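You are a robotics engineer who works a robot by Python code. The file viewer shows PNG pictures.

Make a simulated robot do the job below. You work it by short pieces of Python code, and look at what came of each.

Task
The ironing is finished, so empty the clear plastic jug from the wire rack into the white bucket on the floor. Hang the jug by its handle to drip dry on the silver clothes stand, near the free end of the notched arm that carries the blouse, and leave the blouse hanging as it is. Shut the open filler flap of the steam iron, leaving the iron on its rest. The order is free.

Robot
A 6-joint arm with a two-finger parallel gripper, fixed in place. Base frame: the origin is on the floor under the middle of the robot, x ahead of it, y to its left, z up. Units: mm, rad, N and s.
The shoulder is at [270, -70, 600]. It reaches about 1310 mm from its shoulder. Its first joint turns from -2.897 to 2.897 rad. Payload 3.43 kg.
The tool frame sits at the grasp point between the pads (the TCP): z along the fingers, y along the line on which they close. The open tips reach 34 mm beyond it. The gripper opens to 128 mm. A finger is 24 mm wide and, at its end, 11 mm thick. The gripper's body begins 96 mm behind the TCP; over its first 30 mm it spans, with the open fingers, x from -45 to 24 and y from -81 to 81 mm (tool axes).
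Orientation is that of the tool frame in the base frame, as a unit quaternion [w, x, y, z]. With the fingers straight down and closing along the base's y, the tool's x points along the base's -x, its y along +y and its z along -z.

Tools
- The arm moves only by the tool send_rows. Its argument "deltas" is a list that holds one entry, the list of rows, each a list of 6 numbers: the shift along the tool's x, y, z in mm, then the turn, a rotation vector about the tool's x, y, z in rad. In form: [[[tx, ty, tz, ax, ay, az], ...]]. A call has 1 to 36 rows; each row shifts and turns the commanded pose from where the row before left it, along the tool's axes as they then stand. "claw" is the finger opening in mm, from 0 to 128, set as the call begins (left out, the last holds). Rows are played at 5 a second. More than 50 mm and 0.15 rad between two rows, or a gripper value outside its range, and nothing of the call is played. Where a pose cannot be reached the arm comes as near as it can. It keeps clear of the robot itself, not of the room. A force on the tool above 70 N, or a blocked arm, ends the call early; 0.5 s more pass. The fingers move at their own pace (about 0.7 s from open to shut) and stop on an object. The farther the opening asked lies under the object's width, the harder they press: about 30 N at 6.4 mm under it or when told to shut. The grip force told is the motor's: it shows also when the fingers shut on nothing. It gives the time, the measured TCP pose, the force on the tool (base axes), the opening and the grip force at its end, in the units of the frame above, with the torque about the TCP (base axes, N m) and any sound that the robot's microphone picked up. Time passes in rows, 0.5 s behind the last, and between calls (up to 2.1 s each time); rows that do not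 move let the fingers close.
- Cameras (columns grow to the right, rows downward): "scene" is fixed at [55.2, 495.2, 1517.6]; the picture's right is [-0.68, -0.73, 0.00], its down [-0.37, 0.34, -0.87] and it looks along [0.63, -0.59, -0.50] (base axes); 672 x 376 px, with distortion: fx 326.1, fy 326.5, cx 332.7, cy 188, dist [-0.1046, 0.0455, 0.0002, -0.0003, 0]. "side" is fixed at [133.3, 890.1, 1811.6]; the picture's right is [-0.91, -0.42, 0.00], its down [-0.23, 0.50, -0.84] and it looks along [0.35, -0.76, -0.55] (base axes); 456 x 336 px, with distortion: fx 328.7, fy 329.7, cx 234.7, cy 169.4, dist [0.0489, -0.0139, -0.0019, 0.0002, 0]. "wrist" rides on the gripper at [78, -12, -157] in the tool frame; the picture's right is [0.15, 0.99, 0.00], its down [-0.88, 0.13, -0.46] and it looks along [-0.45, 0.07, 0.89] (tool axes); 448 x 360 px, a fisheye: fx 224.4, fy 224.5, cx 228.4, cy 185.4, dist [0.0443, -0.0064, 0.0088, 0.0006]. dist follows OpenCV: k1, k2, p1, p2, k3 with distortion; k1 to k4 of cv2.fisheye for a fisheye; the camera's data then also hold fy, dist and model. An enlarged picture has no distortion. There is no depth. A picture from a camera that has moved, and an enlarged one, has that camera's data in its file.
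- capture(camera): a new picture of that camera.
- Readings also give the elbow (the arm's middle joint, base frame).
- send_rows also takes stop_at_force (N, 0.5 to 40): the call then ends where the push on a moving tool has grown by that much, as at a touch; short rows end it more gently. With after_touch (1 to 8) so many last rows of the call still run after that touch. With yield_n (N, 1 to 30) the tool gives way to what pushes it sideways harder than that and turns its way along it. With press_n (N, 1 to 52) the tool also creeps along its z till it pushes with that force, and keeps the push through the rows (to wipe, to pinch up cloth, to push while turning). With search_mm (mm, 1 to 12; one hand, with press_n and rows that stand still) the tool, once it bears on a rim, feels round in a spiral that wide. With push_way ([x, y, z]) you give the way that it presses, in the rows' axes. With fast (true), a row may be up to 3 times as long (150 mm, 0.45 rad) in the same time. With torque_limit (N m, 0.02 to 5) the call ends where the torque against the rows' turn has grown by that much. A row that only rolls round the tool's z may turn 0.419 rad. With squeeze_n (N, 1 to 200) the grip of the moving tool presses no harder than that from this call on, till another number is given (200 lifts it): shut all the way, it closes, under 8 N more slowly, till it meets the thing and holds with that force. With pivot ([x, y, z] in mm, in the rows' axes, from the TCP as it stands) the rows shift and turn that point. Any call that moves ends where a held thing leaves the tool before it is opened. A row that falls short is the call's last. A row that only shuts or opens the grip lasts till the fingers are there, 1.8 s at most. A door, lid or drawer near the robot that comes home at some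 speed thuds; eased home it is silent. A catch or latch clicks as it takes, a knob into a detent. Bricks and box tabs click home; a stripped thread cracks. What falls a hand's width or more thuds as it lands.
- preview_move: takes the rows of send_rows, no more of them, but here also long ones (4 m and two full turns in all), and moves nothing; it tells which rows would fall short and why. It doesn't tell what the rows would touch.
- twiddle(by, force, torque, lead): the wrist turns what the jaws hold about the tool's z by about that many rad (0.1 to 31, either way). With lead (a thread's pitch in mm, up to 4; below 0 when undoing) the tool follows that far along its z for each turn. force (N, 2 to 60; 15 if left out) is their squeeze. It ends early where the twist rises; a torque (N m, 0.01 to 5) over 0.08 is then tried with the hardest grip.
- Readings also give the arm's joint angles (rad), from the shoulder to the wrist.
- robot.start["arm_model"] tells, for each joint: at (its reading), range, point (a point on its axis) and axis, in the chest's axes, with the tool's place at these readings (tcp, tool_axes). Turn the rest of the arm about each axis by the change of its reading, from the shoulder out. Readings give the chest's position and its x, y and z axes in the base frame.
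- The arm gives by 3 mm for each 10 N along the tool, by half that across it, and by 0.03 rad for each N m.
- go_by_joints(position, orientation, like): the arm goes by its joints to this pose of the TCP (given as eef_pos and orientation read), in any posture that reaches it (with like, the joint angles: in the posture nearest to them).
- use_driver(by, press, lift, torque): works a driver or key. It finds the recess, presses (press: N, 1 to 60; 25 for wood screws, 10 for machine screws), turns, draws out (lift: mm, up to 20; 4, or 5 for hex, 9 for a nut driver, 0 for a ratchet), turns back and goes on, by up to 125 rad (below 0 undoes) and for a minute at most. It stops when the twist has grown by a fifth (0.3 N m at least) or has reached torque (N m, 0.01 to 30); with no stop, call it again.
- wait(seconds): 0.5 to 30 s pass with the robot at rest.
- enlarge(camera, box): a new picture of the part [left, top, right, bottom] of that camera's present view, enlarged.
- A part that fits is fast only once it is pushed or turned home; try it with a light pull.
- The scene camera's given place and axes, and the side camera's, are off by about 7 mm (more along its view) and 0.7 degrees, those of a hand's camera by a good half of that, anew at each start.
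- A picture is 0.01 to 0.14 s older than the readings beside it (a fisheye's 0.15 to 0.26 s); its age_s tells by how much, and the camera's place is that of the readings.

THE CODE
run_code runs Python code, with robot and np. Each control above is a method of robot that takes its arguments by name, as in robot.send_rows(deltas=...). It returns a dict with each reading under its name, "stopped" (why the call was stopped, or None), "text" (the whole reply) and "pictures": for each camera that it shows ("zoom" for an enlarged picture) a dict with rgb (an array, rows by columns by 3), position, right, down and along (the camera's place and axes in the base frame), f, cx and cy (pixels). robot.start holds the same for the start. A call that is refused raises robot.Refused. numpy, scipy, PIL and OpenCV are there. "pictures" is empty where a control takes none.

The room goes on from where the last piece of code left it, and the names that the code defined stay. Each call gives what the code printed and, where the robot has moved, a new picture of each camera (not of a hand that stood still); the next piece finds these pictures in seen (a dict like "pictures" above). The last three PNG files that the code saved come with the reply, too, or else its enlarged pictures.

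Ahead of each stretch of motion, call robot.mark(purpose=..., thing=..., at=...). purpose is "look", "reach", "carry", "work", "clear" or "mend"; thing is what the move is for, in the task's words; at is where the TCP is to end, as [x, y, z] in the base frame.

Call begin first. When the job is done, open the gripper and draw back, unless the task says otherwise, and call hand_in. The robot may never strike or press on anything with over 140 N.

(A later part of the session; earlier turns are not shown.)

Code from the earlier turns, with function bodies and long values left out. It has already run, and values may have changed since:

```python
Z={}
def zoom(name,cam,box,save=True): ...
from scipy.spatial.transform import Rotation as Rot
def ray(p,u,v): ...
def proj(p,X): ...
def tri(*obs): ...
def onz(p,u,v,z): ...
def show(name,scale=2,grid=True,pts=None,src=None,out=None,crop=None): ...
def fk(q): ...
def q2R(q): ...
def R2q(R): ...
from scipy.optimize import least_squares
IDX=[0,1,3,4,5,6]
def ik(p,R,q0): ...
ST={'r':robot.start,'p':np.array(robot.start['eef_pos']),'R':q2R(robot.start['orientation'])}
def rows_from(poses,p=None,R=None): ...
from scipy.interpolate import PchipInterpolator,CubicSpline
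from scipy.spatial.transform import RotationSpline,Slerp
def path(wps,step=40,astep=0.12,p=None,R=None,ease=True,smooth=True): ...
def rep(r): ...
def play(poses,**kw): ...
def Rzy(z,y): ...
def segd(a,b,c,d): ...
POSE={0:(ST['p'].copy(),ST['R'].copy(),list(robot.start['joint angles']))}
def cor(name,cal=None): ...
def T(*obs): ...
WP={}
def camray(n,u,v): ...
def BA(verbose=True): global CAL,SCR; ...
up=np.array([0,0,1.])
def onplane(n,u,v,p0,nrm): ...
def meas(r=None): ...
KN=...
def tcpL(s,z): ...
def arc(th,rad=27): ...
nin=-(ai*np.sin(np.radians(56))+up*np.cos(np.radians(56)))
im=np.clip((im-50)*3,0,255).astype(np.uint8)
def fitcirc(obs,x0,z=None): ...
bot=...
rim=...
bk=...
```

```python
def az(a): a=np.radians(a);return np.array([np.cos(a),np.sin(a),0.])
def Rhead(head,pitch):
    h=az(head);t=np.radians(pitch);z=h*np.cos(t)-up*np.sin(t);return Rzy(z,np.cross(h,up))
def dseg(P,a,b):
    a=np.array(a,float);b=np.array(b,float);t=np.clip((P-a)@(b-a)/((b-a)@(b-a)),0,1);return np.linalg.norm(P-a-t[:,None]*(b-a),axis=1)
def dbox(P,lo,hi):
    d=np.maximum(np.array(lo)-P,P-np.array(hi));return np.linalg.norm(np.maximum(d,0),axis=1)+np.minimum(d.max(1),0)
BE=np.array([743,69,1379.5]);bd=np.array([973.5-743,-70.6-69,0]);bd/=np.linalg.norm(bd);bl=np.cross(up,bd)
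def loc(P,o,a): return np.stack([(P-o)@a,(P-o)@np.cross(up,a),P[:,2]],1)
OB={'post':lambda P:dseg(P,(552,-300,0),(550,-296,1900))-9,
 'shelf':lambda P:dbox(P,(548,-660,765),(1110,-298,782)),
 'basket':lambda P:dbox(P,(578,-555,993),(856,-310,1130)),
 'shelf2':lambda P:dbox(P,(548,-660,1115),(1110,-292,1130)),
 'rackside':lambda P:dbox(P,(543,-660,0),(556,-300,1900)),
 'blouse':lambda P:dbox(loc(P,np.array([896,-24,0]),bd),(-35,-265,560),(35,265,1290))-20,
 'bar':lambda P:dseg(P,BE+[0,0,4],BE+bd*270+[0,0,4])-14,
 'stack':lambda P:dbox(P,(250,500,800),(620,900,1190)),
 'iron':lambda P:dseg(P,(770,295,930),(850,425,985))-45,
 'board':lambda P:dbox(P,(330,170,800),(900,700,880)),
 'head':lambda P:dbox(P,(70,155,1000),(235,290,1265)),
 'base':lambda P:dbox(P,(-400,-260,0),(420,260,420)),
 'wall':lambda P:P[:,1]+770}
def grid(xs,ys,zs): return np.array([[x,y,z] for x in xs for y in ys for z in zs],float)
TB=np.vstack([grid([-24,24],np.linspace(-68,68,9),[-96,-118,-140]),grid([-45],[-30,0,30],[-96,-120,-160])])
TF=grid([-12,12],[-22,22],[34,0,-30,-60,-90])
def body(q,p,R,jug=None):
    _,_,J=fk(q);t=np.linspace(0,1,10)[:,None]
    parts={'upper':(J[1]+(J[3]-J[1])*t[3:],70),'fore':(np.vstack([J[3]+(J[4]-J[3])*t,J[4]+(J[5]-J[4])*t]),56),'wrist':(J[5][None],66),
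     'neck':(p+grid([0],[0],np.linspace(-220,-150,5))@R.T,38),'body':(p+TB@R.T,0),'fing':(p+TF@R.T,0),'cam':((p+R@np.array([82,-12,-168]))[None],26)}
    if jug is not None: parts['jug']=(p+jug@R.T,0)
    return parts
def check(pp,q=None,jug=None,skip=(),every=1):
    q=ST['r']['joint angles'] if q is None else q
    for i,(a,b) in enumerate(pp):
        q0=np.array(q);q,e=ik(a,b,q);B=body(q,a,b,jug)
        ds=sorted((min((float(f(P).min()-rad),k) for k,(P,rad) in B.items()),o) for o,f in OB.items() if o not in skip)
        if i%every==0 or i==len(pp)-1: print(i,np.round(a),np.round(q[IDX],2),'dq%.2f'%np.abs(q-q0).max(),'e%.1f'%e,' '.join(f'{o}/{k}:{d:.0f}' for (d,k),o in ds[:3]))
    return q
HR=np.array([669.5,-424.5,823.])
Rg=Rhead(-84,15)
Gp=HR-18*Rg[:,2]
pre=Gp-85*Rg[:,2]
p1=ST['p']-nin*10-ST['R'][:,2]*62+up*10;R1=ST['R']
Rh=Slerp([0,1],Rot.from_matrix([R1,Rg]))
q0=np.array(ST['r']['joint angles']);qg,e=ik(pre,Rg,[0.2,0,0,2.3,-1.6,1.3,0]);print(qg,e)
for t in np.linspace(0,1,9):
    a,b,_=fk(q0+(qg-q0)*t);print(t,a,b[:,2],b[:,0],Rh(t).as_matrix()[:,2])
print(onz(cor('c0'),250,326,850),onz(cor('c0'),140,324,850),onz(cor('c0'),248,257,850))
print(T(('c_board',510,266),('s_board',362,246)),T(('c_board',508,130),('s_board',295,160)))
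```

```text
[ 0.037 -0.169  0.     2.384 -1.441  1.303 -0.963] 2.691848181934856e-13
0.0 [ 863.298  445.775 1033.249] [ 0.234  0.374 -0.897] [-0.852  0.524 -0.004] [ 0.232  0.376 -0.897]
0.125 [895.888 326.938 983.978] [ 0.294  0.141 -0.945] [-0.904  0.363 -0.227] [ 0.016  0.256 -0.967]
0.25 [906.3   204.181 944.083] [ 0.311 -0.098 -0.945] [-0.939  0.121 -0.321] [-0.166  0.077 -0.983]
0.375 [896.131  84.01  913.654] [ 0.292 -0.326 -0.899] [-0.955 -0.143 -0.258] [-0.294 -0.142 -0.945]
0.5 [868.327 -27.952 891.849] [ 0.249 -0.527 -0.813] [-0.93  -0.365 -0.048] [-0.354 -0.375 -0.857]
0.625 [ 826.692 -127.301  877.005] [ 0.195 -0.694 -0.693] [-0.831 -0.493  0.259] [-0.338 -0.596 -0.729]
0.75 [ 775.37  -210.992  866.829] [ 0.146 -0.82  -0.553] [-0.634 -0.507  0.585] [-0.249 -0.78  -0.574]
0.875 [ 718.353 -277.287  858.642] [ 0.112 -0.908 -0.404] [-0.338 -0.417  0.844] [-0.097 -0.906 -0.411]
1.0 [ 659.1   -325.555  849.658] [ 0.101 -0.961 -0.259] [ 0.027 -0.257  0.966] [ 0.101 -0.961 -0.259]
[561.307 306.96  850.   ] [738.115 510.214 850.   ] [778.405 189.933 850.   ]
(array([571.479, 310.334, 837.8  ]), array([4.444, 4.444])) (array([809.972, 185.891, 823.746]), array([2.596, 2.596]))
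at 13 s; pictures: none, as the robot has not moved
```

```python
q1,e=ik(p1,R1,q0)
def jpath(qs,ts,n=14):
    f=PchipInterpolator(ts,np.array(qs));return [fk(f(t))[:2] for t in np.linspace(ts[0],ts[-1],n+1)[1:]]
qa=np.array([-0.60,-0.25,0,1.82,-0.15,1.35,0.75]);qb=np.array([-0.33,-0.38,0,2.27,-0.85,1.3,-0.1])
wps=jpath([q1,qa,qb,qg],[0,.35,.68,1],n=8)
pp1=path([(p1,R1)],step=25)
pp=path(wps,p=p1,R=R1,step=42,astep=0.125)
check(pp1,skip=('iron',));check(pp,q=q1)
print(robot.preview_move(deltas=[rows_from(pp1+pp)])['text'] if len(pp1+pp)<=36 else len(pp1+pp))
```

```text
0 [ 865.  446. 1040.] [-0.67  0.3   1.09  0.16  1.32  1.21] dq0.03 e0.0 board/upper:99 stack/cam:129 head/upper:135
1 [ 862.  442. 1057.] [-0.66  0.3   1.05  0.16  1.36  1.21] dq0.04 e0.0 board/upper:98 stack/cam:129 head/upper:136
2 [ 859.  438. 1078.] [-0.66  0.31  1.    0.16  1.41  1.22] dq0.05 e0.0 board/upper:98 stack/cam:133 head/upper:137
3 [ 857.  434. 1095.] [-0.66  0.31  0.95  0.16  1.45  1.22] dq0.04 e0.0 board/upper:97 head/upper:137 stack/cam:137
4 [ 856.  432. 1103.] [-0.66  0.32  0.93  0.16  1.47  1.22] dq0.02 e0.0 board/upper:97 head/upper:138 stack/cam:140
0 [ 844.  421. 1103.] [-0.66  0.28  0.98  0.15  1.46  1.21] dq0.05 e0.0 iron/fing:34 board/upper:103 head/upper:135
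1 [ 820.  398. 1100.] [-0.66  0.22  1.07  0.14  1.44  1.18] dq0.09 e0.0 iron/fing:41 board/upper:115 head/upper:130
2 [ 792.  368. 1095.] [-0.65  0.14  1.18  0.12  1.43  1.15] dq0.11 e0.0 iron/fing:50 bar/fore:128 head/upper:130
3 [ 766.  338. 1087.] [-0.65  0.07  1.28  0.1   1.42  1.11] dq0.10 e0.0 iron/fing:57 bar/fore:124 head/upper:132
4 [ 742.  306. 1076.] [-0.64  0.    1.37  0.07  1.41  1.07] dq0.09 e0.0 iron/fing:62 bar/wrist:115 head/upper:140
5 [ 720.  275. 1061.] [-0.64 -0.06  1.47  0.04  1.39  1.02] dq0.10 e0.0 iron/fing:61 bar/wrist:112 board/fing:140
6 [ 700.  244. 1042.] [-0.63 -0.12  1.56 -0.    1.38  0.96] dq0.09 e0.0 iron/fing:57 bar/wrist:117 board/fing:122
7 [ 684.  213. 1021.] [-0.62 -0.17  1.65 -0.05  1.37  0.9 ] dq0.09 e0.0 iron/fing:63 board/fing:101 bar/wrist:127
8 [669. 183. 996.] [-0.61 -0.21  1.73 -0.09  1.36  0.83] dq0.09 e0.0 board/fing:78 iron/fing:80 bar/wrist:143
9 [657. 154. 970.] [-0.6  -0.25  1.81 -0.14  1.35  0.76] dq0.08 e0.0 board/fing:55 iron/fing:105 head/fore:149
10 [650. 121. 946.] [-0.58 -0.27  1.89 -0.21  1.34  0.67] dq0.09 e0.0 board/fing:40 iron/fing:139 head/fore:151
11 [646.  87. 924.] [-0.56 -0.3   1.95 -0.28  1.33  0.58] dq0.09 e0.0 board/fing:66 iron/body:151 head/fore:154
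12 [643.  54. 905.] [-0.53 -0.32  2.02 -0.35  1.33  0.5 ] dq0.09 e0.0 board/fing:96 head/fore:156 iron/body:165
13 [641.  22. 892.] [-0.51 -0.33  2.07 -0.42  1.32  0.41] dq0.08 e0.0 board/body:93 blouse/fing:152 head/fore:158
14 [638.  -8. 882.] [-0.48 -0.35  2.11 -0.5   1.32  0.33] dq0.08 e0.0 board/body:97 blouse/fing:137 head/fore:160
15 [636. -38. 874.] [-0.45 -0.36  2.15 -0.57  1.31  0.24] dq0.09 e0.0 board/body:110 blouse/fing:123 head/fore:162
16 [634. -67. 867.] [-0.42 -0.37  2.19 -0.65  1.31  0.15] dq0.09 e0.0 blouse/fing:108 board/body:122 head/fore:164
17 [633. -94. 864.] [-0.39 -0.37  2.22 -0.72  1.3   0.06] dq0.09 e0.0 blouse/fing:95 board/body:137 head/fore:166
18 [ 632. -119.  865.] [-0.36 -0.38  2.25 -0.79  1.3  -0.03] dq0.09 e0.0 blouse/fing:81 board/wrist:147 post/fing:157
19 [ 632. -143.  866.] [-0.32 -0.38  2.27 -0.86  1.3  -0.12] dq0.09 e0.0 blouse/fing:69 post/fing:139 shelf/fing:139
20 [ 631. -165.  867.] [-0.29 -0.37  2.29 -0.93  1.3  -0.21] dq0.09 e0.0 blouse/fing:58 post/fing:121 shelf/fing:122
21 [ 631. -185.  867.] [-0.26 -0.37  2.31 -0.99  1.3  -0.29] dq0.09 e0.0 blouse/fing:49 post/fing:100 shelf/fing:103
22 [ 632. -204.  867.] [-0.22 -0.36  2.33 -1.06  1.3  -0.38] dq0.08 e0.0 blouse/fing:45 post/fing:83 shelf/fing:87
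23 [ 634. -222.  866.] [-0.19 -0.34  2.34 -1.11  1.3  -0.46] dq0.08 e0.0 blouse/fing:44 post/fing:71 shelf/fing:73
24 [ 637. -239.  864.] [-0.15 -0.32  2.35 -1.17  1.3  -0.54] dq0.08 e0.0 blouse/fing:47 shelf/fing:60 post/fing:64
25 [ 640. -256.  863.] [-0.12 -0.29  2.36 -1.22  1.3  -0.63] dq0.08 e0.0 blouse/fing:47 shelf/fing:50 post/fing:62
26 [ 643. -273.  861.] [-0.08 -0.27  2.37 -1.27  1.3  -0.71] dq0.09 e0.0 blouse/body:35 shelf/fing:48 post/fing:62
27 [ 648. -290.  858.] [-0.04 -0.24  2.37 -1.32  1.3  -0.8 ] dq0.08 e0.0 blouse/body:23 shelf/fing:48 post/fing:64
28 [ 652. -306.  854.] [-0.   -0.21  2.38 -1.37  1.3  -0.88] dq0.08 e0.0 blouse/body:7 shelf/fing:48 post/body:63
29 [ 657. -319.  851.] [ 0.02 -0.18  2.38 -1.42  1.3  -0.94] dq0.06 e0.0 blouse/body:-4 shelf/fing:47 post/body:55
30 [ 659. -326.  850.] [ 0.04 -0.17  2.38 -1.44  1.3  -0.96] dq0.03 e0.0 blouse/body:-9 shelf/fing:47 post/body:51
every row is in reach
at 13 s; pictures: scene, wrist, side
```

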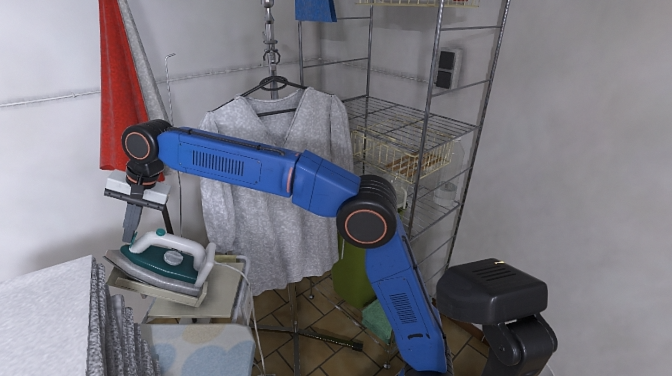

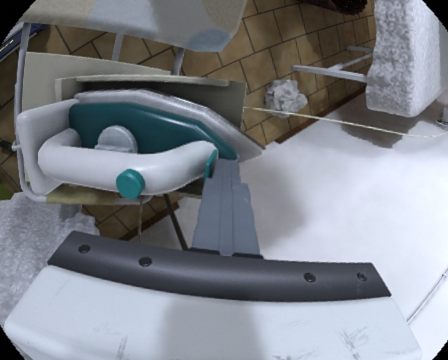

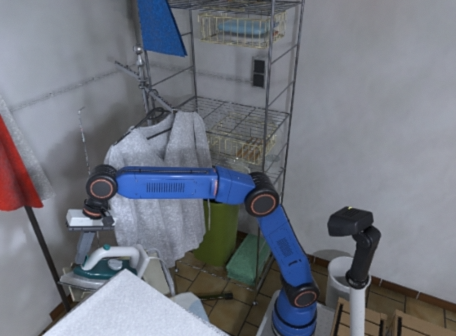

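```python
print('left hanger end',T(('c_stand',167,326),('s_stand',125,333)))
bn=np.array([0.963,-0.27,0]);hk=np.array([896,-24,0.])
for n,u,v in [('c_r3',196,50),('c_r3',202,100),('c_r3',207,170),('c_g0',484,60),('c_g0',480,90),('s_r3',129,110),('s_r3',149,225),('c_g0',388,200),('c0',197,140),('c0',203,210)]:
    X=onplane(n,u,v,hk,bn);print(n,X,loc(X[None],hk,bn))
print(T(('c0',339,261),('w0',158,167)),T(('c0',254,296),('w0',283,209)))
OB['blouse']=lambda P:dbox(loc(P,hk,bn),(-40,-245,560),(40,245,1290))-20
_=check(pp,q=q1,every=3)
_=check([(Gp,Rg)],q=qg)
```

```text
left hanger end (array([ 927.897,  152.022, 1258.112]), array([10.001, 10.001]))
c_r3 [ 829.797 -260.125 1190.381] [[  -0.    -245.263 1190.381]]
c_r3 [ 826.23  -272.847 1107.091] [[   0.    -258.478 1107.091]]
c_r3 [ 822.486 -286.2    978.981] [[   0.    -272.347  978.981]]
c_g0 [ 820.926 -291.764  849.939] [[  -0.    -278.127  849.939]]
c_g0 [ 821.528 -289.619  826.7  ] [[   0.    -275.898  826.7  ]]
s_r3 [ 828.559 -264.538 1169.268] [[  -0.    -249.847 1169.268]]
s_r3 [ 819.148 -298.105  933.095] [[   0.    -284.713  933.095]]
c_g0 [ 840.173 -223.116  757.049] [[  -0.    -206.822  757.049]]
c0 [ 960.429  205.797 1172.512] [[   0.     238.691 1172.512]]
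c0 [967.806 232.107 941.294] [[  0.    266.019 941.294]]
(array([ 789.779, -180.755,  602.118]), array([9.315, 9.315])) (array([882.374, 155.42 , 570.596]), array([6.089, 6.089]))
0 [ 844.  421. 1103.] [-0.66  0.28  0.98  0.15  1.46  1.21] dq0.05 e0.0 iron/fing:34 blouse/wrist:92 board/upper:103
3 [ 766.  338. 1087.] [-0.65  0.07  1.28  0.1   1.42  1.11] dq0.10 e0.0 iron/fing:57 bar/fore:124 head/upper:132
6 [ 700.  244. 1042.] [-0.63 -0.12  1.56 -0.    1.38  0.96] dq0.09 e0.0 iron/fing:57 bar/wrist:117 board/fing:122
9 [657. 154. 970.] [-0.6  -0.25  1.81 -0.14  1.35  0.76] dq0.08 e0.0 board/fing:55 iron/fing:105 head/fore:149
12 [643.  54. 905.] [-0.53 -0.32  2.02 -0.35  1.33  0.5 ] dq0.09 e0.0 board/fing:96 head/fore:156 iron/body:165
15 [636. -38. 874.] [-0.45 -0.36  2.15 -0.57  1.31  0.24] dq0.09 e0.0 board/body:110 blouse/fing:153 head/fore:162
18 [ 632. -119.  865.] [-0.36 -0.38  2.25 -0.79  1.3  -0.03] dq0.09 e0.0 blouse/fing:132 board/wrist:147 post/fing:157
21 [ 631. -185.  867.] [-0.26 -0.37  2.31 -0.99  1.3  -0.29] dq0.09 e0.0 post/fing:100 shelf/fing:103 rackside/fing:108
24 [ 637. -239.  864.] [-0.15 -0.32  2.35 -1.17  1.3  -0.54] dq0.08 e0.0 shelf/fing:60 post/fing:64 rackside/fing:69
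27 [ 648. -290.  858.] [-0.04 -0.24  2.37 -1.32  1.3  -0.8 ] dq0.08 e0.0 shelf/fing:48 post/fing:64 rackside/fing:68
30 [ 659. -326.  850.] [ 0.04 -0.17  2.38 -1.44  1.3  -0.96] dq0.03 e0.0 shelf/fing:47 post/body:51 blouse/body:56
0 [ 668. -407.  828.] [ 0.25 -0.11  2.38 -1.59  1.13 -0.91] dq0.21 e0.0 shelf/fing:25 post/body:28 rackside/body:32
at 13 s; pictures: none, as the robot has not moved
```

```python
robot.mark(purpose='clear',thing='filler flap of the steam iron',at=p1.tolist())
r=play(pp1)
robot.mark(purpose='reach',thing='clear plastic jug',at=pre.tolist())
r=play(pp,claw=28)
pm,Rm=meas();POSE[4]=(pm,Rm,r['joint angles'])
zoom('w_j4','wrist',[110,60,290,240]);zoom('c_j4','scene',[345,160,435,235]);zoom('s_j4','side',[205,150,275,220])
for n,sc in (('w_j4',3),('c_j4',2),('s_j4',3)): show(n,sc)
```

```text
stopped: None
time: 14.0
eef_pos: [856.2, 430.8, 1102.0]
orientation: [0.062, 0.265, 0.937, 0.217]
contact_force: [0.3, -0.8, -1.0]
torque: [-0.03, -0.01, -0.06]
opening: 0.0
grasp_force: 19.8
joint angles: [-0.658, 0.307, 0.0, 0.939, 0.155, 1.464, 1.227]
elbow: [442.7, 61.7, 1130.8]
joints allow a turn about the tool's z of: [1.745, -4.189]
chest position: [270.5, 0.8, 597.5]
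chest axes: [[1.0, 0.0, -0.0017], [0.0, 1.0, -0.0005], [0.0017, 0.0005, 1.0]]
cmd [ 855.858  431.859 1103.216] err [ 0.342 -1.059 -1.216] [-0.002  0.001 -0.002]
stopped: None
time: 21.2
eef_pos: [660.6, -327.6, 850.3]
orientation: [0.406, 0.591, -0.531, 0.451]
contact_force: [0.4, -0.3, 0.6]
torque: [0.01, -0.01, -0.01]
opening: 28.0
grasp_force: 0.0
joint angles: [0.045, -0.175, 0.0, 2.382, -1.445, 1.295, -0.972]
elbow: [214.9, -64.7, 1169.0]
joints allow a turn about the tool's z of: [3.84, -1.92]
chest position: [270.3, 0.1, 598.9]
chest axes: [[1.0, 0.0, -0.0013], [0.0, 1.0, 0.0008], [0.0013, -0.0008, 1.0]]
cmd [ 659.1   -325.555  849.658] err [ 1.5   -2.045  0.642] [0.004 0.001 0.001]
w_j4 2.10 times; it has an f, cx and cy of its own (448, 448, 3) 471.6 301.6 319.8
c_j4 4.98 times; it has an f, cx and cy of its own (378, 672, 3) 1623.8 47.3 140.8
s_j4 4.79 times; it has an f, cx and cy of its own (334, 456, 3) 1573.6 202.6 92.5
at 21 s; pictures: scene, wrist, side, w_j4.png, c_j4.png, s_j4.png
```

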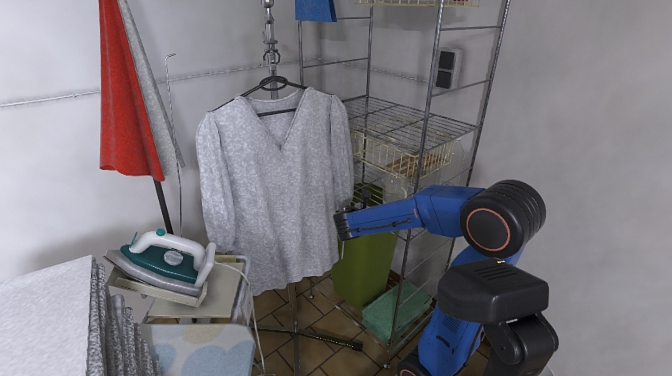

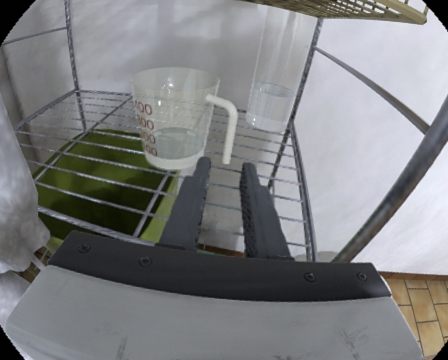

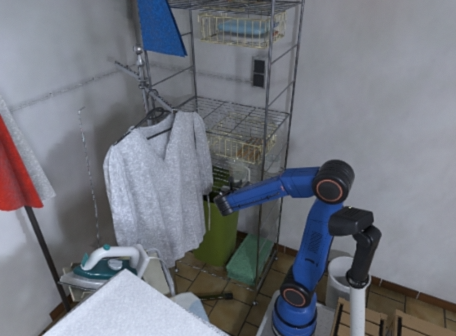

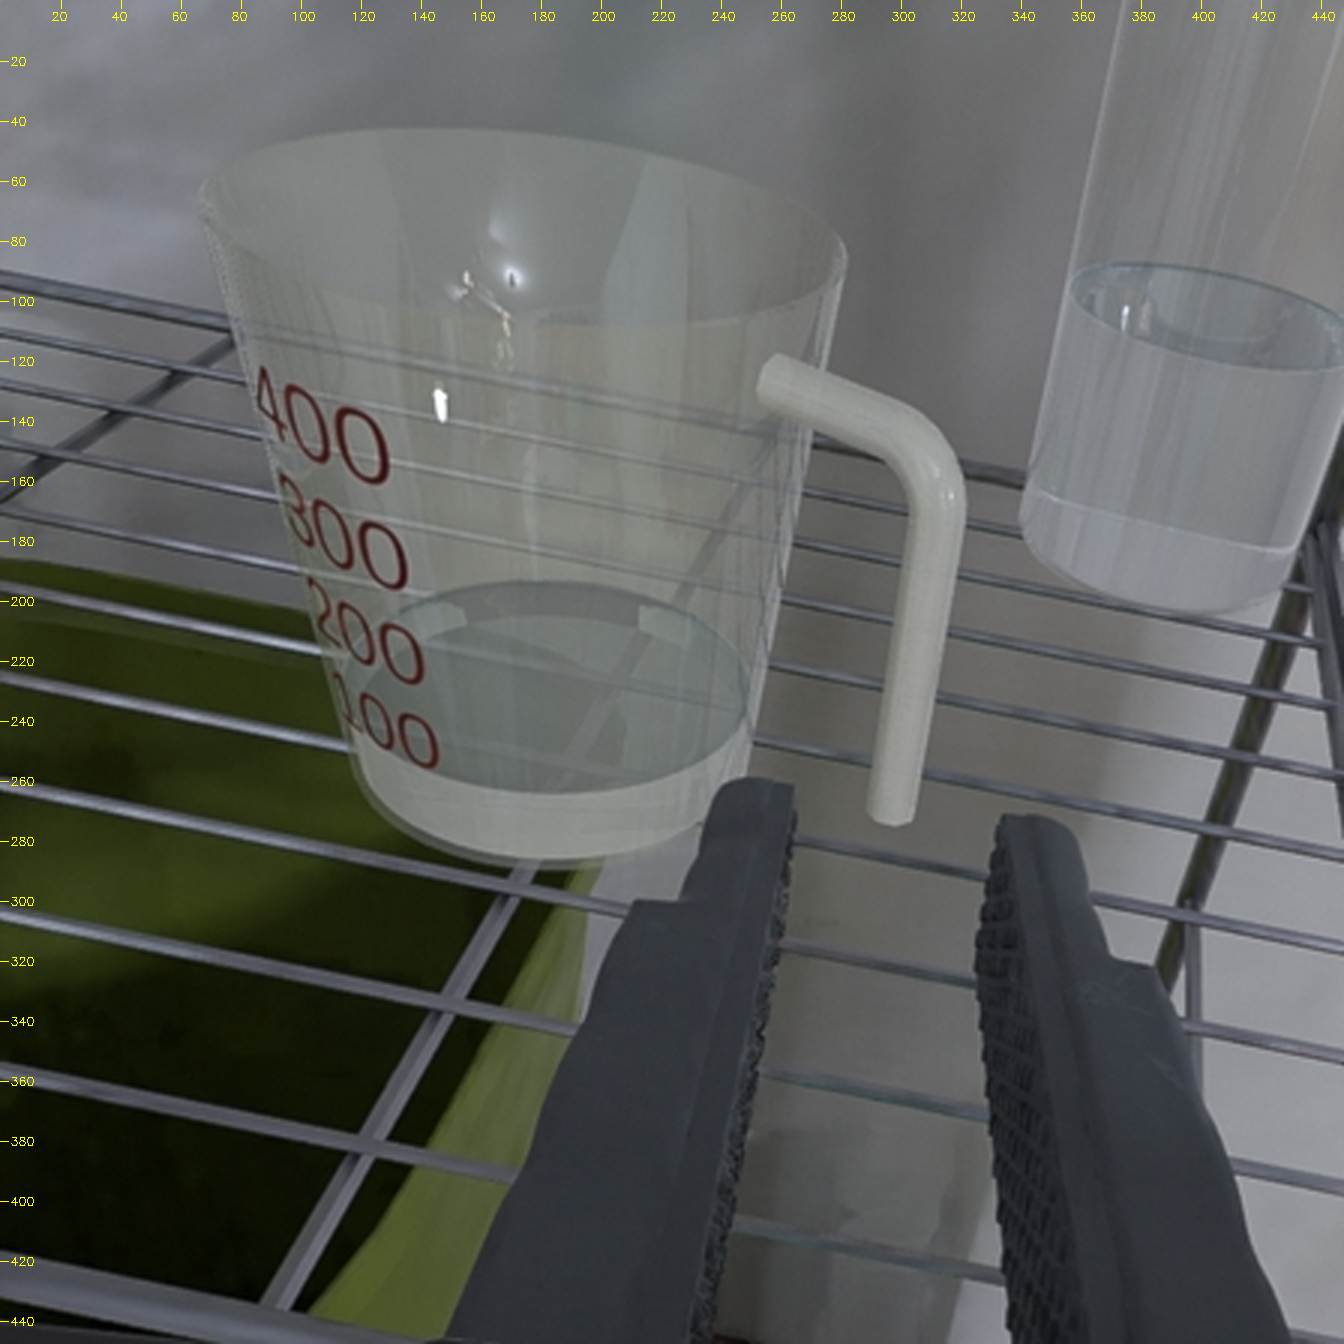

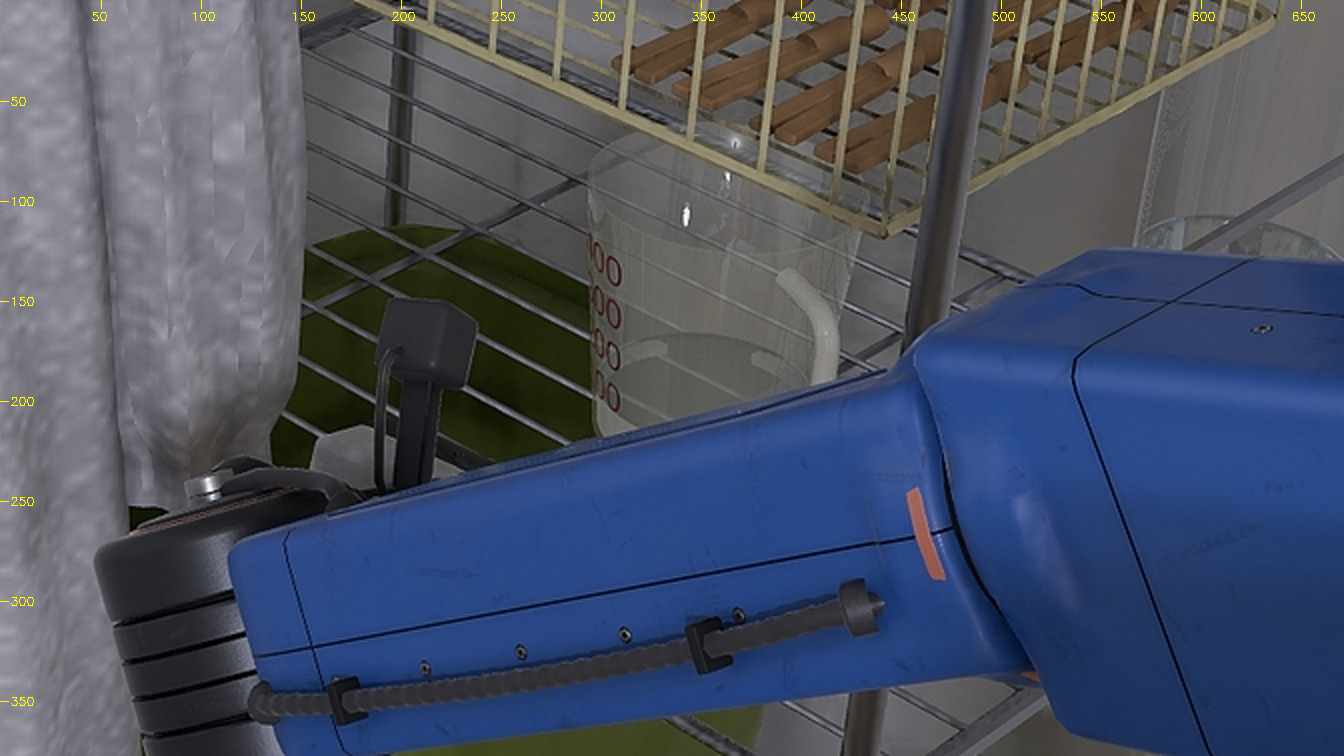

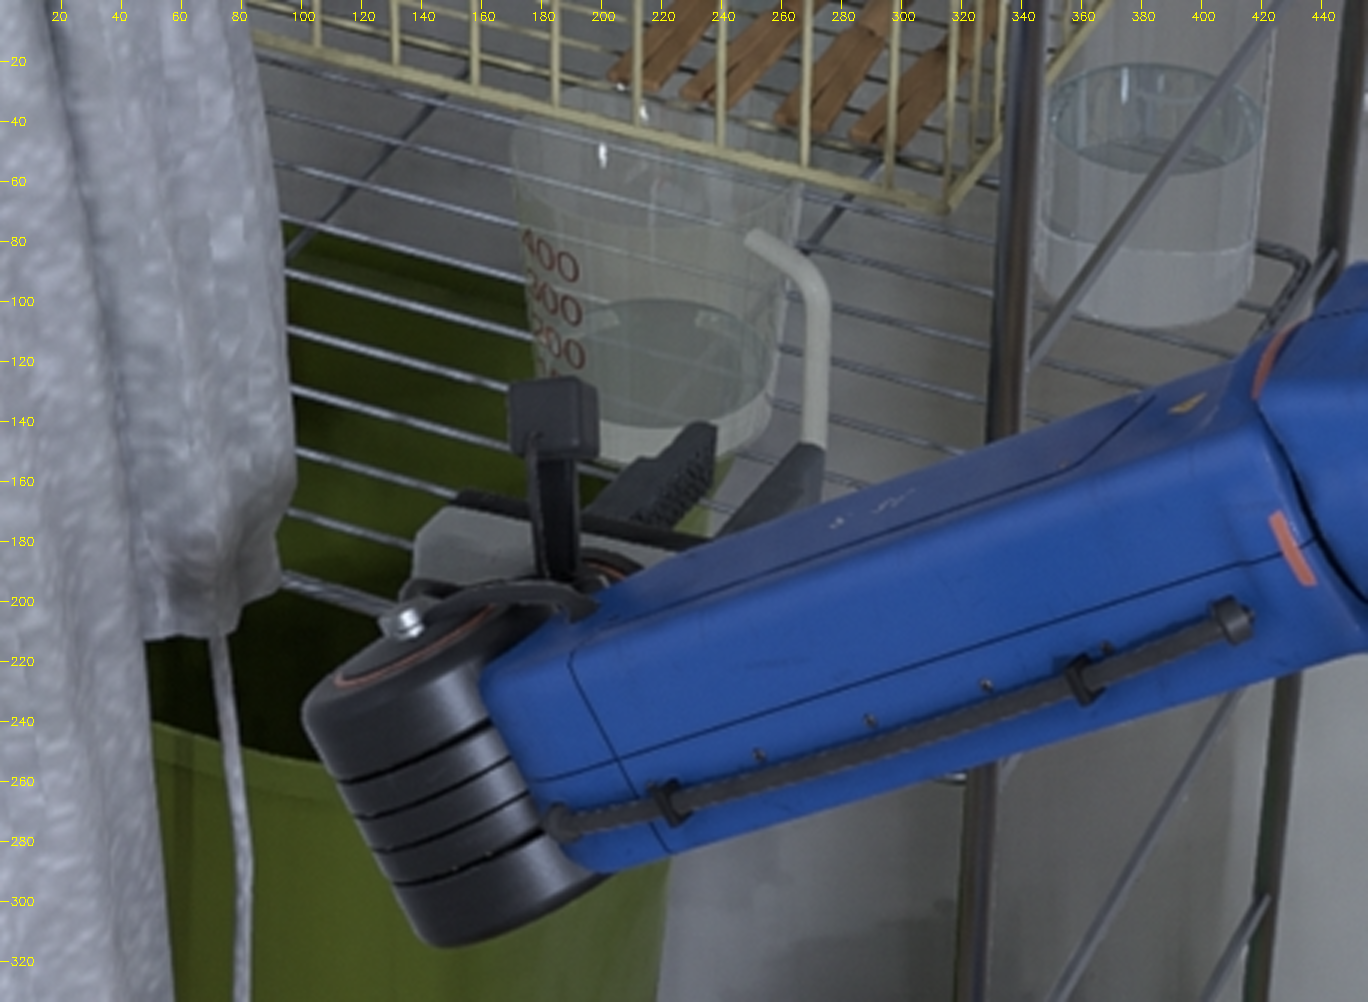

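```python
WP['hend']=[('c_j3',357.5,338),('s_g0',413,36.5),('w_jug',22,104),('w_j4',296.5,270.5)]
WP['hroot']=[('c_j3',343,216),('s_j3',256,140),('w_j4',257,126)]
WP['tee'].append(('w_j4',88,438))
KN+=[('w_j4',264.5,261.5,4,np.array([12,-14,34.])),('w_j4',333.5,271.5,4,np.array([12,14,34.])),('s_j4',238.5,141.5,4,np.array([12,-14,34.]))]
BA()
rim['w_j4']=[(66,67),(80,51),(110,44),(145,42.5),(200,48),(250,63),(282,86),(270,99),(240,107),(200,108),(150,105),(110,96)]
bot['w_j4']=[(118,258),(130,275),(150,285),(180,289.5),(210,286),(231,277)]
bot['c_jug']=[(311,222),(350,245.5),(370,242)]
cb,eb=fitcirc(bot,[740,-440,45,780]);cr,er=fitcirc(rim,[740,-440,55,920]);print(cb,eb,cr,er,sep='\n')
HE=T(*WP['hend'])[0];HRoot=T(*WP['hroot'])[0]
JC=np.r_[(cb[:2]+cr[:2])/2,cb[3]];ju=HE-JC;ju[2]=0;print(np.linalg.norm(ju));ju/=np.linalg.norm(ju);jv=np.cross(up,ju);print(np.degrees(np.arctan2(ju[1],ju[0])))
for uv in [(257,126),(280,134),(300,143),(310,156),(313,170),(309,200),(302,240),(296.5,270.5),(299.5,200),(317,200),(288.5,268),(304.5,270),(277,141),(283,127)]:
    X=onplane('w_j4',*uv,HE,jv);print(uv,round((X-JC)@ju,1),round(X[2]-JC[2],1),X,Rm.T@(X-pm))
print(Rm.T@(Z['w_j4']['position']-pm),fk(r['joint angles'])[0])
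```

```text
[[-0.77  -5.573 15.921 -0.266 -0.976 -0.654]
 [-4.238  1.604 -6.148 -0.18  -0.258 -0.58 ]
 [ 2.676 -1.707  0.309  0.509 -0.166  0.174]] [  53.196   29.205 -104.242   23.317]
Kc_g0 [0.4 0.6 1.2 0.8 0.7 1.1]
Ks_g0 [0.7 0.3 0.6 0.5 0.9]
Kw_g0 [0.2 1.3 0.7 0.9]
Kc_g1 [1.5]
Ks_g1 [1.2]
Kw_g1 [1.6]
Kw_j4 [1.1 1.1]
Ks_j4 [2.]
Sc_g0 [0.4 0.2 0.1 0.2]
Ss_g0 [0.4 0.4 0.9 0.2]
Sw0 [0.1 0.2 0.1 0.2]
Sc_g1 [0.7 1.  1. ]
Ss_g1 [0.1 0.2 0.2 0.2]
ball [ 971.9  -70.7 1517.7    0.7    0.7]
button [ 828.7  387.8 1019.4    0.9    0.7    1.5]
tipnear [ 856.4  458.7 1052.     0.6    0.2    0.5]
hend [ 669.2 -424.7  805.4    0.3    0.9    1.4    0.4]
tee [ 744.5 -311.9  770.9    1.8    0.3    0.7    1. ]
armend [ 742.9   69.  1379.4    0.3    0.3]
tipfar [ 874.2  447.7 1052.4    0.6    0.2    0.4]
hinnear [ 848.3  444.1 1020.3    0.7    0.4    0.8]
bask [ 583.4 -317.9  995.7    0.9    0.9]
bask2 [ 582.3 -551.9  997.9    0.6    0.6]
baskt [ 578.6 -309.4 1093.9    0.4    0.4]
shb [1109.  -657.4 1118.7    0.3    0.3]
hangdot [ 846.1 -201.7 1246.4    0.1    0.1]
hroot [ 702.  -438.9  880.6    1.     0.9    1. ]
[ 749.124 -460.927   44.35   778.943]
[ 0.1 -0.3  1.2 -1.2 -0.8 -0.5 -2.1  1.1  0.9  0.8  0.7  1.1  1.9  0.   0.3 -1.3  0.1  0.7  0.6 -0.2 -1.2 -2. ]
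[ 718.881 -404.809   54.138  922.829]
[ -9.   -5.1  -1.3   5.    4.2   2.   -2.5  -6.4 -10.2   5.8  -3.7 -10.4 -12.4 -10.2  -8.   11.   15.2   0.9 -12.9 -25.9 -36.3 -19.6   5.1  16.6
  23.9  27.   29.3  27.8]
65.30761602639164
172.7766850380296
(257, 126) 34.5 104.5 [ 699.755 -428.527  883.441] [ 59.498 -28.211  92.097]
(280, 134) 46.5 103.4 [ 687.84  -427.017  882.324] [ 57.683 -16.525  89.727]
(300, 143) 57.1 101.4 [ 677.396 -425.693  880.38 ] [55.161 -6.281 87.903]
(310, 156) 63.0 96.3 [ 671.533 -424.95   875.271] [49.869 -0.535 87.937]
(313, 170) 65.6 89.7 [ 668.942 -424.622  868.634] [43.305  2.    89.105]
(309, 200) 66.0 73.1 [ 668.505 -424.567  852.088] [27.316  2.413 93.361]
(302, 240) 65.7 48.3 [ 668.788 -424.602  827.229] [ 3.35   2.113 99.965]
(296.5, 270.5) 65.4 27.0 [ 669.126 -424.645  805.91 ] [-17.196   1.762 105.651]
(299.5, 200) 61.0 71.8 [ 673.517 -425.202  850.697] [26.284 -2.504 94.847]
(317, 200) 70.2 74.3 [ 664.332 -424.038  853.247] [28.175  6.509 92.123]
(288.5, 268) 60.4 27.2 [ 674.085 -425.274  806.094] [-16.712  -3.103 106.711]
(304.5, 270) 70.1 28.9 [ 664.488 -424.058  807.817] [-15.643   6.313 104.112]
(277, 141) 45.4 99.6 [ 688.976 -427.161  878.591] [ 54.152 -17.642  90.963]
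(283, 127) 47.7 107.0 [ 686.73  -426.877  885.975] [ 61.137 -15.433  88.518]
[  78.463  -10.526 -158.136] [ 658.245 -328.146  852.626]
at 21 s; pictures: none, as the robot has not moved
```

```python
TH=np.linspace(0,2*np.pi,2880,endpoint=False);CIR=np.stack([np.cos(TH),np.sin(TH),0*TH],1)
def circres(rs,C):
    return np.array([np.linalg.norm(np.cross(d,C-o),axis=1).min() for o,d in rs])
rb=[ray(cor(n),u,v) for n,l in bot.items() for u,v in l];rr_=[ray(cor(n),u,v) for n,l in rim.items() for u,v in l]
def f(x): return np.r_[circres(rb,CIR*x[2]+[x[0],x[1],x[3]]),circres(rr_,CIR*x[4]+[x[0],x[1],x[5]])]
s=least_squares(f,[748,-460,44,779,55,895]);print(s.x,np.round(s.fun,1))
JC=np.array([s.x[0],s.x[1],s.x[3]]);JR0,JR1,JH=s.x[2],s.x[4],s.x[5]-s.x[3]
ju=HE-JC;ju[2]=0;print(np.linalg.norm(ju));ju/=np.linalg.norm(ju);jv=np.cross(up,ju);print(np.degrees(np.arctan2(ju[1],ju[0])))
for uv in [(257,126),(280,134),(300,143),(310,156),(313,170),(309,200),(302,240),(296.5,270.5),(299.5,200),(317,200),(288.5,268),(304.5,270),(277,141),(283,127)]:
    X=onplane('w_j4',*uv,HE,jv);print(uv,round((X-JC)@ju,1),round(X[2]-JC[2],1),X,Rm.T@(X-pm))
# apparent handle widths from several directions
for n,a,b in [('w_j4',(299.5,200),(317,202)),('c_j3',(354,305),(367.5,306)),('s_g0',(408,25),(418.5,25)),('w_jug',(0,95),(0,116))]:
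    o,d1=ray(cor(n),*a);o,d2=ray(cor(n),*b);n1=np.cross(d1,up);n1/=np.linalg.norm(n1);n2=np.cross(d2,up);n2/=np.linalg.norm(n2)
    print(n,(HE-o)@n1,(HE-o)@n2,np.degrees(np.arctan2(-d1[1],-d1[0])))
```

```text
[ 748.896 -459.458   44.244  779.817   54.622  892.549] [0.5 0.  1.3 0.4 0.1 0.2 1.6 0.5 0.6 0.9 1.2 0.5 1.  0.  0.3 1.5 0.3 0.2 0.2 0.3 0.9 1.5 0.5 1.2 1.  1.4 1.8 0.7 0.5 1.2 1.  0.3 0.9 0.2 1.2 2.7 0.
 0.9 0.2 0.3 0.2 0.1 0.4 1.6 0.4 0.1 0.1 0.2 0.4 0.4]
86.95131406652318
156.40628770685626
(257, 126) 51.4 99.8 [ 701.758 -438.87   879.617] [ 58.572 -29.111 103.23 ]
(280, 134) 65.7 100.2 [ 688.722 -433.177  880.002] [ 57.08  -16.751  96.337]
(300, 143) 77.7 99.5 [ 677.656 -428.344  879.353] [54.871 -6.26  90.743]
(310, 156) 84.4 95.1 [ 671.587 -425.693  874.966] [49.77  -0.51  88.736]
(313, 170) 87.3 88.9 [ 668.937 -424.536  868.672] [43.319  1.997 89.011]
(309, 200) 87.7 72.4 [ 668.492 -424.341  852.204] [27.368  2.403 93.113]
(302, 240) 87.4 47.5 [ 668.78  -424.467  827.314] [ 3.396  2.107 99.813]
(296.5, 270.5) 87.0 26.1 [ 669.124 -424.618  805.93 ] [-17.184   1.76  105.619]
(299.5, 200) 82.1 70.2 [ 673.629 -426.585  849.98 ] [25.957 -2.47  96.375]
(317, 200) 92.3 74.2 [ 664.268 -422.496  854.033] [28.529  6.41  90.431]
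(288.5, 268) 81.5 25.2 [ 674.217 -426.842  804.974] [-17.378  -3.069 108.523]
(304.5, 270) 92.2 29.1 [ 664.426 -422.565  808.877] [-15.013   6.218 102.396]
(277, 141) 64.3 96.2 [ 689.945 -433.711  876.017] [ 53.41  -17.914  98.023]
(283, 127) 67.0 104.1 [ 687.53  -432.656  883.886] [ 60.657 -15.617  94.694]
w_j4 4.24499224555089 -5.033109769219718 94.65735815020372
c_j3 5.30975127396874 -3.5103273857739676 123.76045148672368
s_g0 4.207262817016682 -5.043257492988231 112.18625327306671
w_jug -4.978235174579465 5.413260651184059 101.84426326106497
at 21 s; pictures: none, as the robot has not moved
```

```python
ST['p']=pm+Rm@np.array([0.3,0.5,-0.5]);ST['R']=Rm
HR=np.array([668.9,-424.5,820.8])
Gp=HR-15*Rg[:,2]
pp=path([(Gp,Rg)],step=16)
check(pp,every=3)
robot.mark(purpose='reach',thing='clear plastic jug',at=Gp.tolist())
r=play(pp)
pm,Rm=meas();POSE[5]=(pm,Rm,r['joint angles'])
zoom('w_j5','wrist',[150,70,290,210]);zoom('s_j5','side',[210,150,280,220])
show('w_j5',3,src=cor('w_j5'),pts=[HE,HRoot,HR]);show('s_j5',3)
```

```text
0 [ 661. -332.  849.] [ 0.06 -0.17  2.38 -1.45  1.28 -0.97] dq0.01 e0.0 post/body:46 shelf/fing:47 blouse/body:53
3 [ 664. -369.  838.] [ 0.15 -0.14  2.39 -1.52  1.21 -0.94] dq0.03 e0.0 post/body:28 rackside/body:33 shelf/fing:35
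6 [ 667. -405.  826.] [ 0.24 -0.11  2.38 -1.59  1.14 -0.91] dq0.03 e0.0 shelf/fing:24 post/body:27 rackside/body:32
7 [ 667. -410.  825.] [ 0.26 -0.1   2.38 -1.6   1.13 -0.9 ] dq0.01 e0.0 shelf/fing:22 post/body:27 rackside/body:31
stopped: None
time: 23.3
eef_pos: [668.9, -411.3, 823.9]
orientation: [0.409, 0.589, -0.528, 0.455]
contact_force: [0.7, -0.5, -0.2]
torque: [0.01, 0.01, -0.02]
opening: 28.0
grasp_force: 0.1
joint angles: [0.262, -0.103, 0.0, 2.384, -1.613, 1.129, -0.897]
elbow: [256.3, -66.1, 1175.2]
joints allow a turn about the tool's z of: [3.84, -2.094]
chest position: [270.3, 0.0, 598.9]
chest axes: [[1.0, 0.0, -0.0014], [0.0, 1.0, 0.0009], [0.0014, -0.0009, 1.0]]
cmd [ 667.385 -410.09   824.682] err [ 1.515 -1.21  -0.782] [-0.008  0.     0.003]
w_j5 2.86 times; it has an f, cx and cy of its own (448, 448, 3) 640.7 252.4 373.2
s_j5 4.79 times; it has an f, cx and cy of its own (334, 456, 3) 1573.6 178.7 92.5
at 23 s; pictures: scene, wrist, side, w_j5.png, s_j5.png
```

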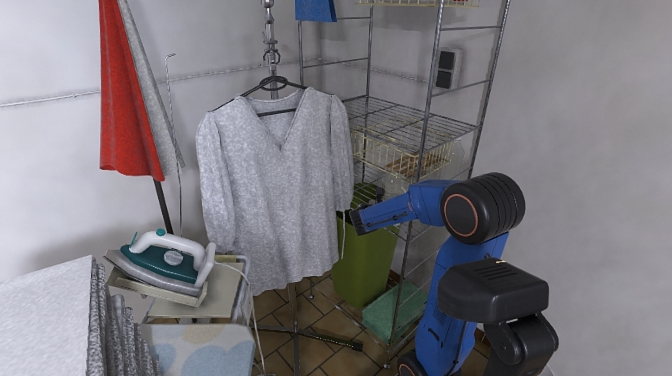

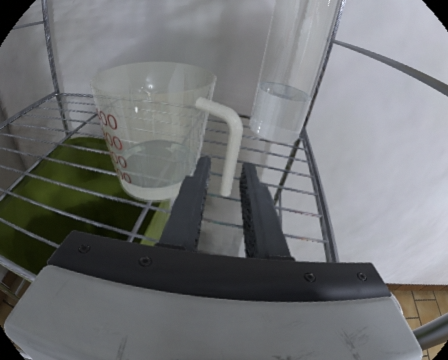

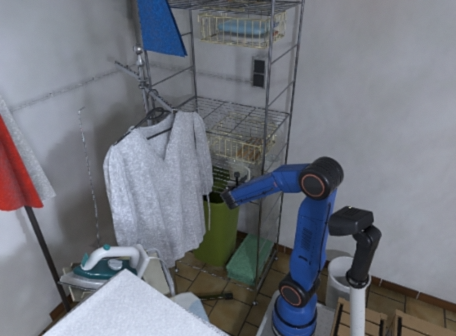

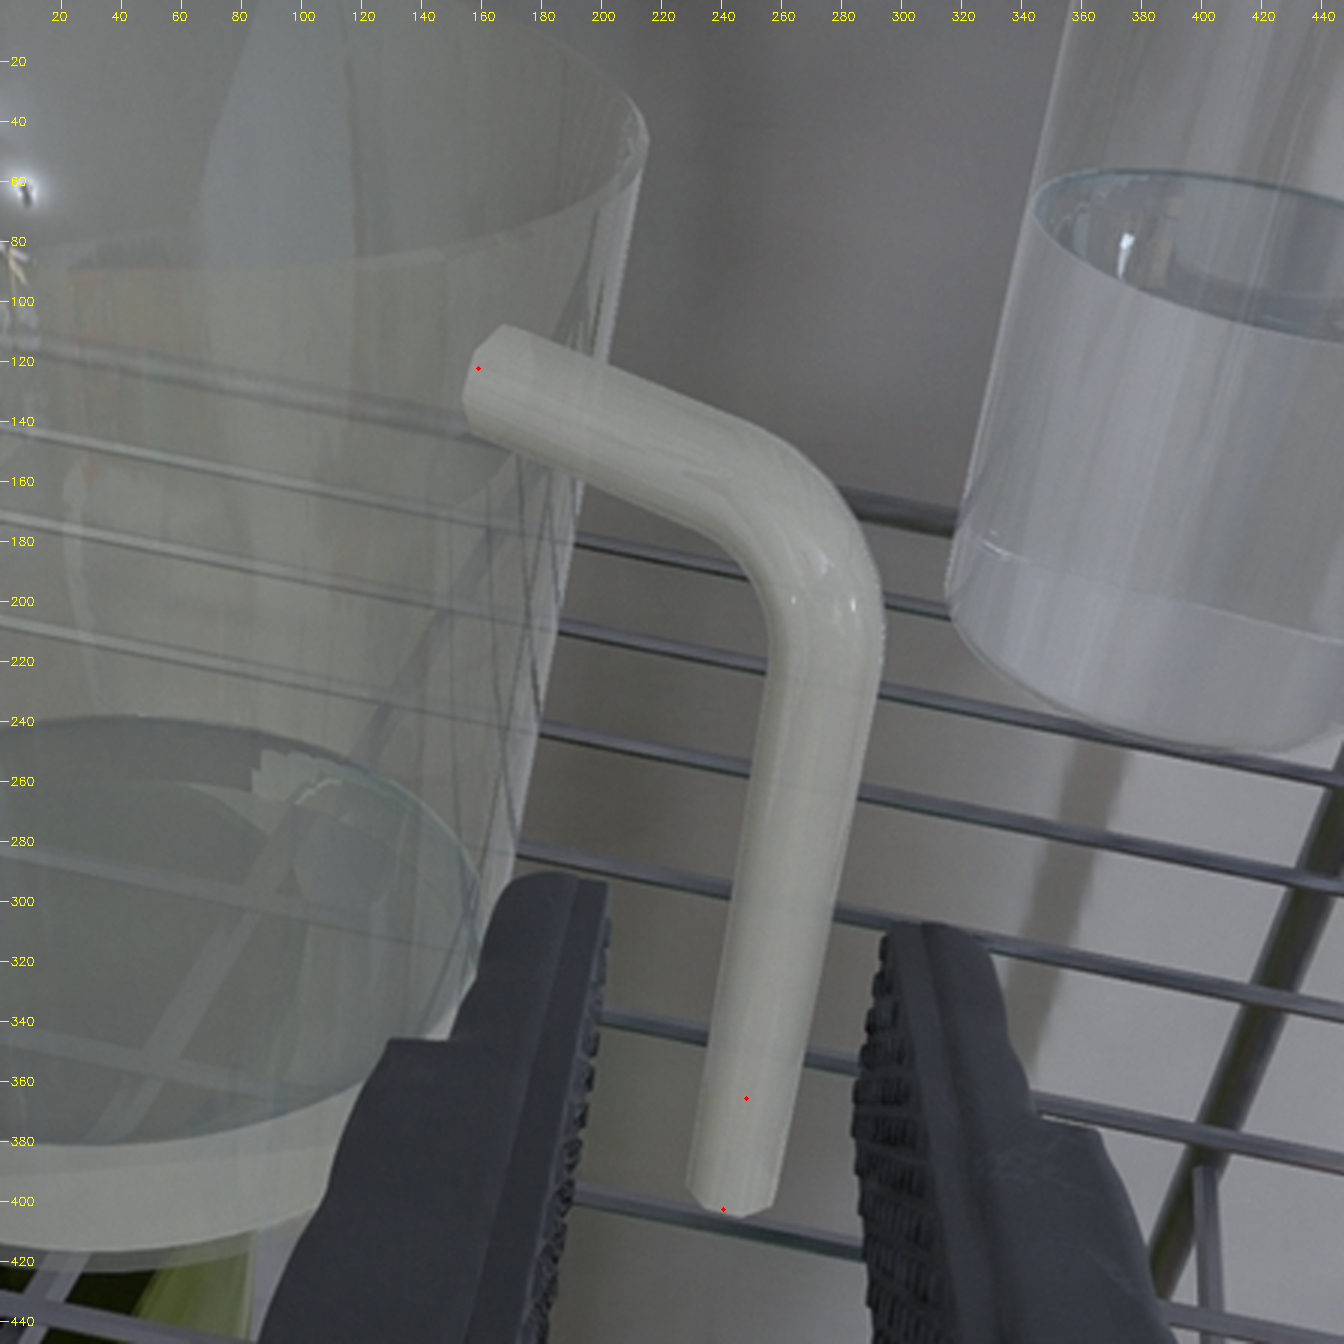

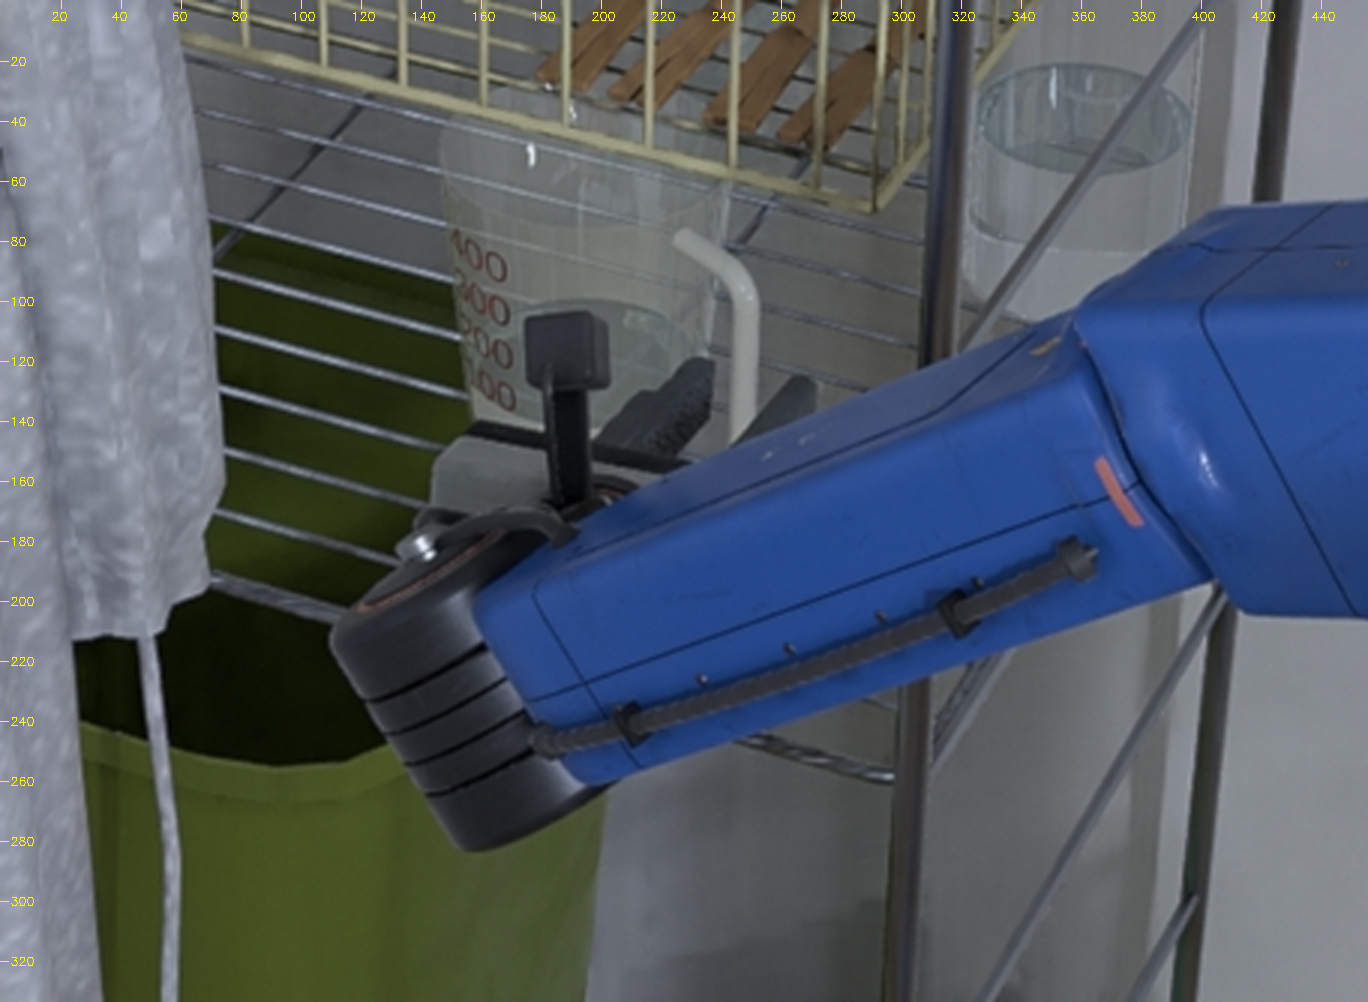

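```python
X,e=T(*WP['hend'],('w_j5',243.5,398));print(X,e,Rm.T@(X-pm))
X,e=T(('w_j4',296.5,270.5),('w_j5',243.5,398));print(X,e,Rm.T@(X-pm))
Z['w5']=seen['wrist']
zoom('w_J5','wrist',[70,40,270,220])
g=ST['p']+Rg[:,1]*1.5
r=play([(g,Rg)]*4,claw=0)
robot.mark(purpose='carry',thing='clear plastic jug',at=(g+up*28).tolist())
r=play(path([(g+up*28-az(-84)*6,Rg)],step=10))
pm,Rm=meas();POSE[6]=(pm,Rm,r['joint angles'])
zoom('w_J6','wrist',[70,40,270,220]);zoom('s_j6','side',[210,150,280,220])
show('w_J5',2);show('w_J6',2);show('s_j6',2)
```

```text
[ 669.162 -425.088  805.478] [0.434 0.519 1.698 0.093 1.333] [-14.378   1.203  17.926]
[ 669.201 -431.41   801.153] [0.351 0.351] [-16.985   1.84   25.101]
w_J5 1.68 times; it has an f, cx and cy of its own (448, 448, 3) 377.7 367.0 357.8
stopped: None
time: 24.1
eef_pos: [668.0, -411.7, 824.7]
orientation: [0.409, 0.589, -0.528, 0.455]
contact_force: [0.5, 0.0, 0.3]
mean force: [0.68, -0.1, 0.06]
torque: [0.0, 0.03, 0.05]
opening: 9.2
grasp_force: 29.6
joint angles: [0.262, -0.105, 0.0, 2.386, -1.613, 1.127, -0.901]
elbow: [256.4, -65.8, 1170.4]
joints allow a turn about the tool's z of: [3.84, -2.094]
chest position: [270.3, 0.0, 598.9]
chest axes: [[1.0, 0.0, -0.0014], [0.0, 1.0, 0.0009], [0.0014, -0.0009, 1.0]]
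cmd [ 665.894 -410.247  824.682] err [ 2.106 -1.453  0.018] [-0.008  0.     0.003]
stopped: None
time: 25.6
eef_pos: [665.8, -406.3, 852.8]
orientation: [0.41, 0.591, -0.528, 0.452]
contact_force: [-0.3, -0.6, -0.9]
torque: [0.12, 0.15, 0.01]
opening: 9.2
grasp_force: 30.1
joint angles: [0.248, -0.145, 0.0, 2.353, -1.564, 1.138, -0.986]
elbow: [231.2, -60.2, 1174.5]
joints allow a turn about the tool's z of: [3.84, -1.92]
chest position: [270.3, 0.0, 598.9]
chest axes: [[1.0, 0.0, -0.0014], [0.0, 1.0, 0.001], [0.0014, -0.001, 1.0]]
cmd [ 665.267 -404.28   852.682] err [ 0.533 -2.02   0.118] [-0.004  0.007  0.002]
w_J6 1.68 times; it has an f, cx and cy of its own (448, 448, 3) 377.7 367.0 357.8
s_j6 4.79 times; it has an f, cx and cy of its own (334, 456, 3) 1573.6 178.7 92.5
at 26 s; pictures: scene, wrist, side, w_J5.png, w_J6.png, s_j6.png
```

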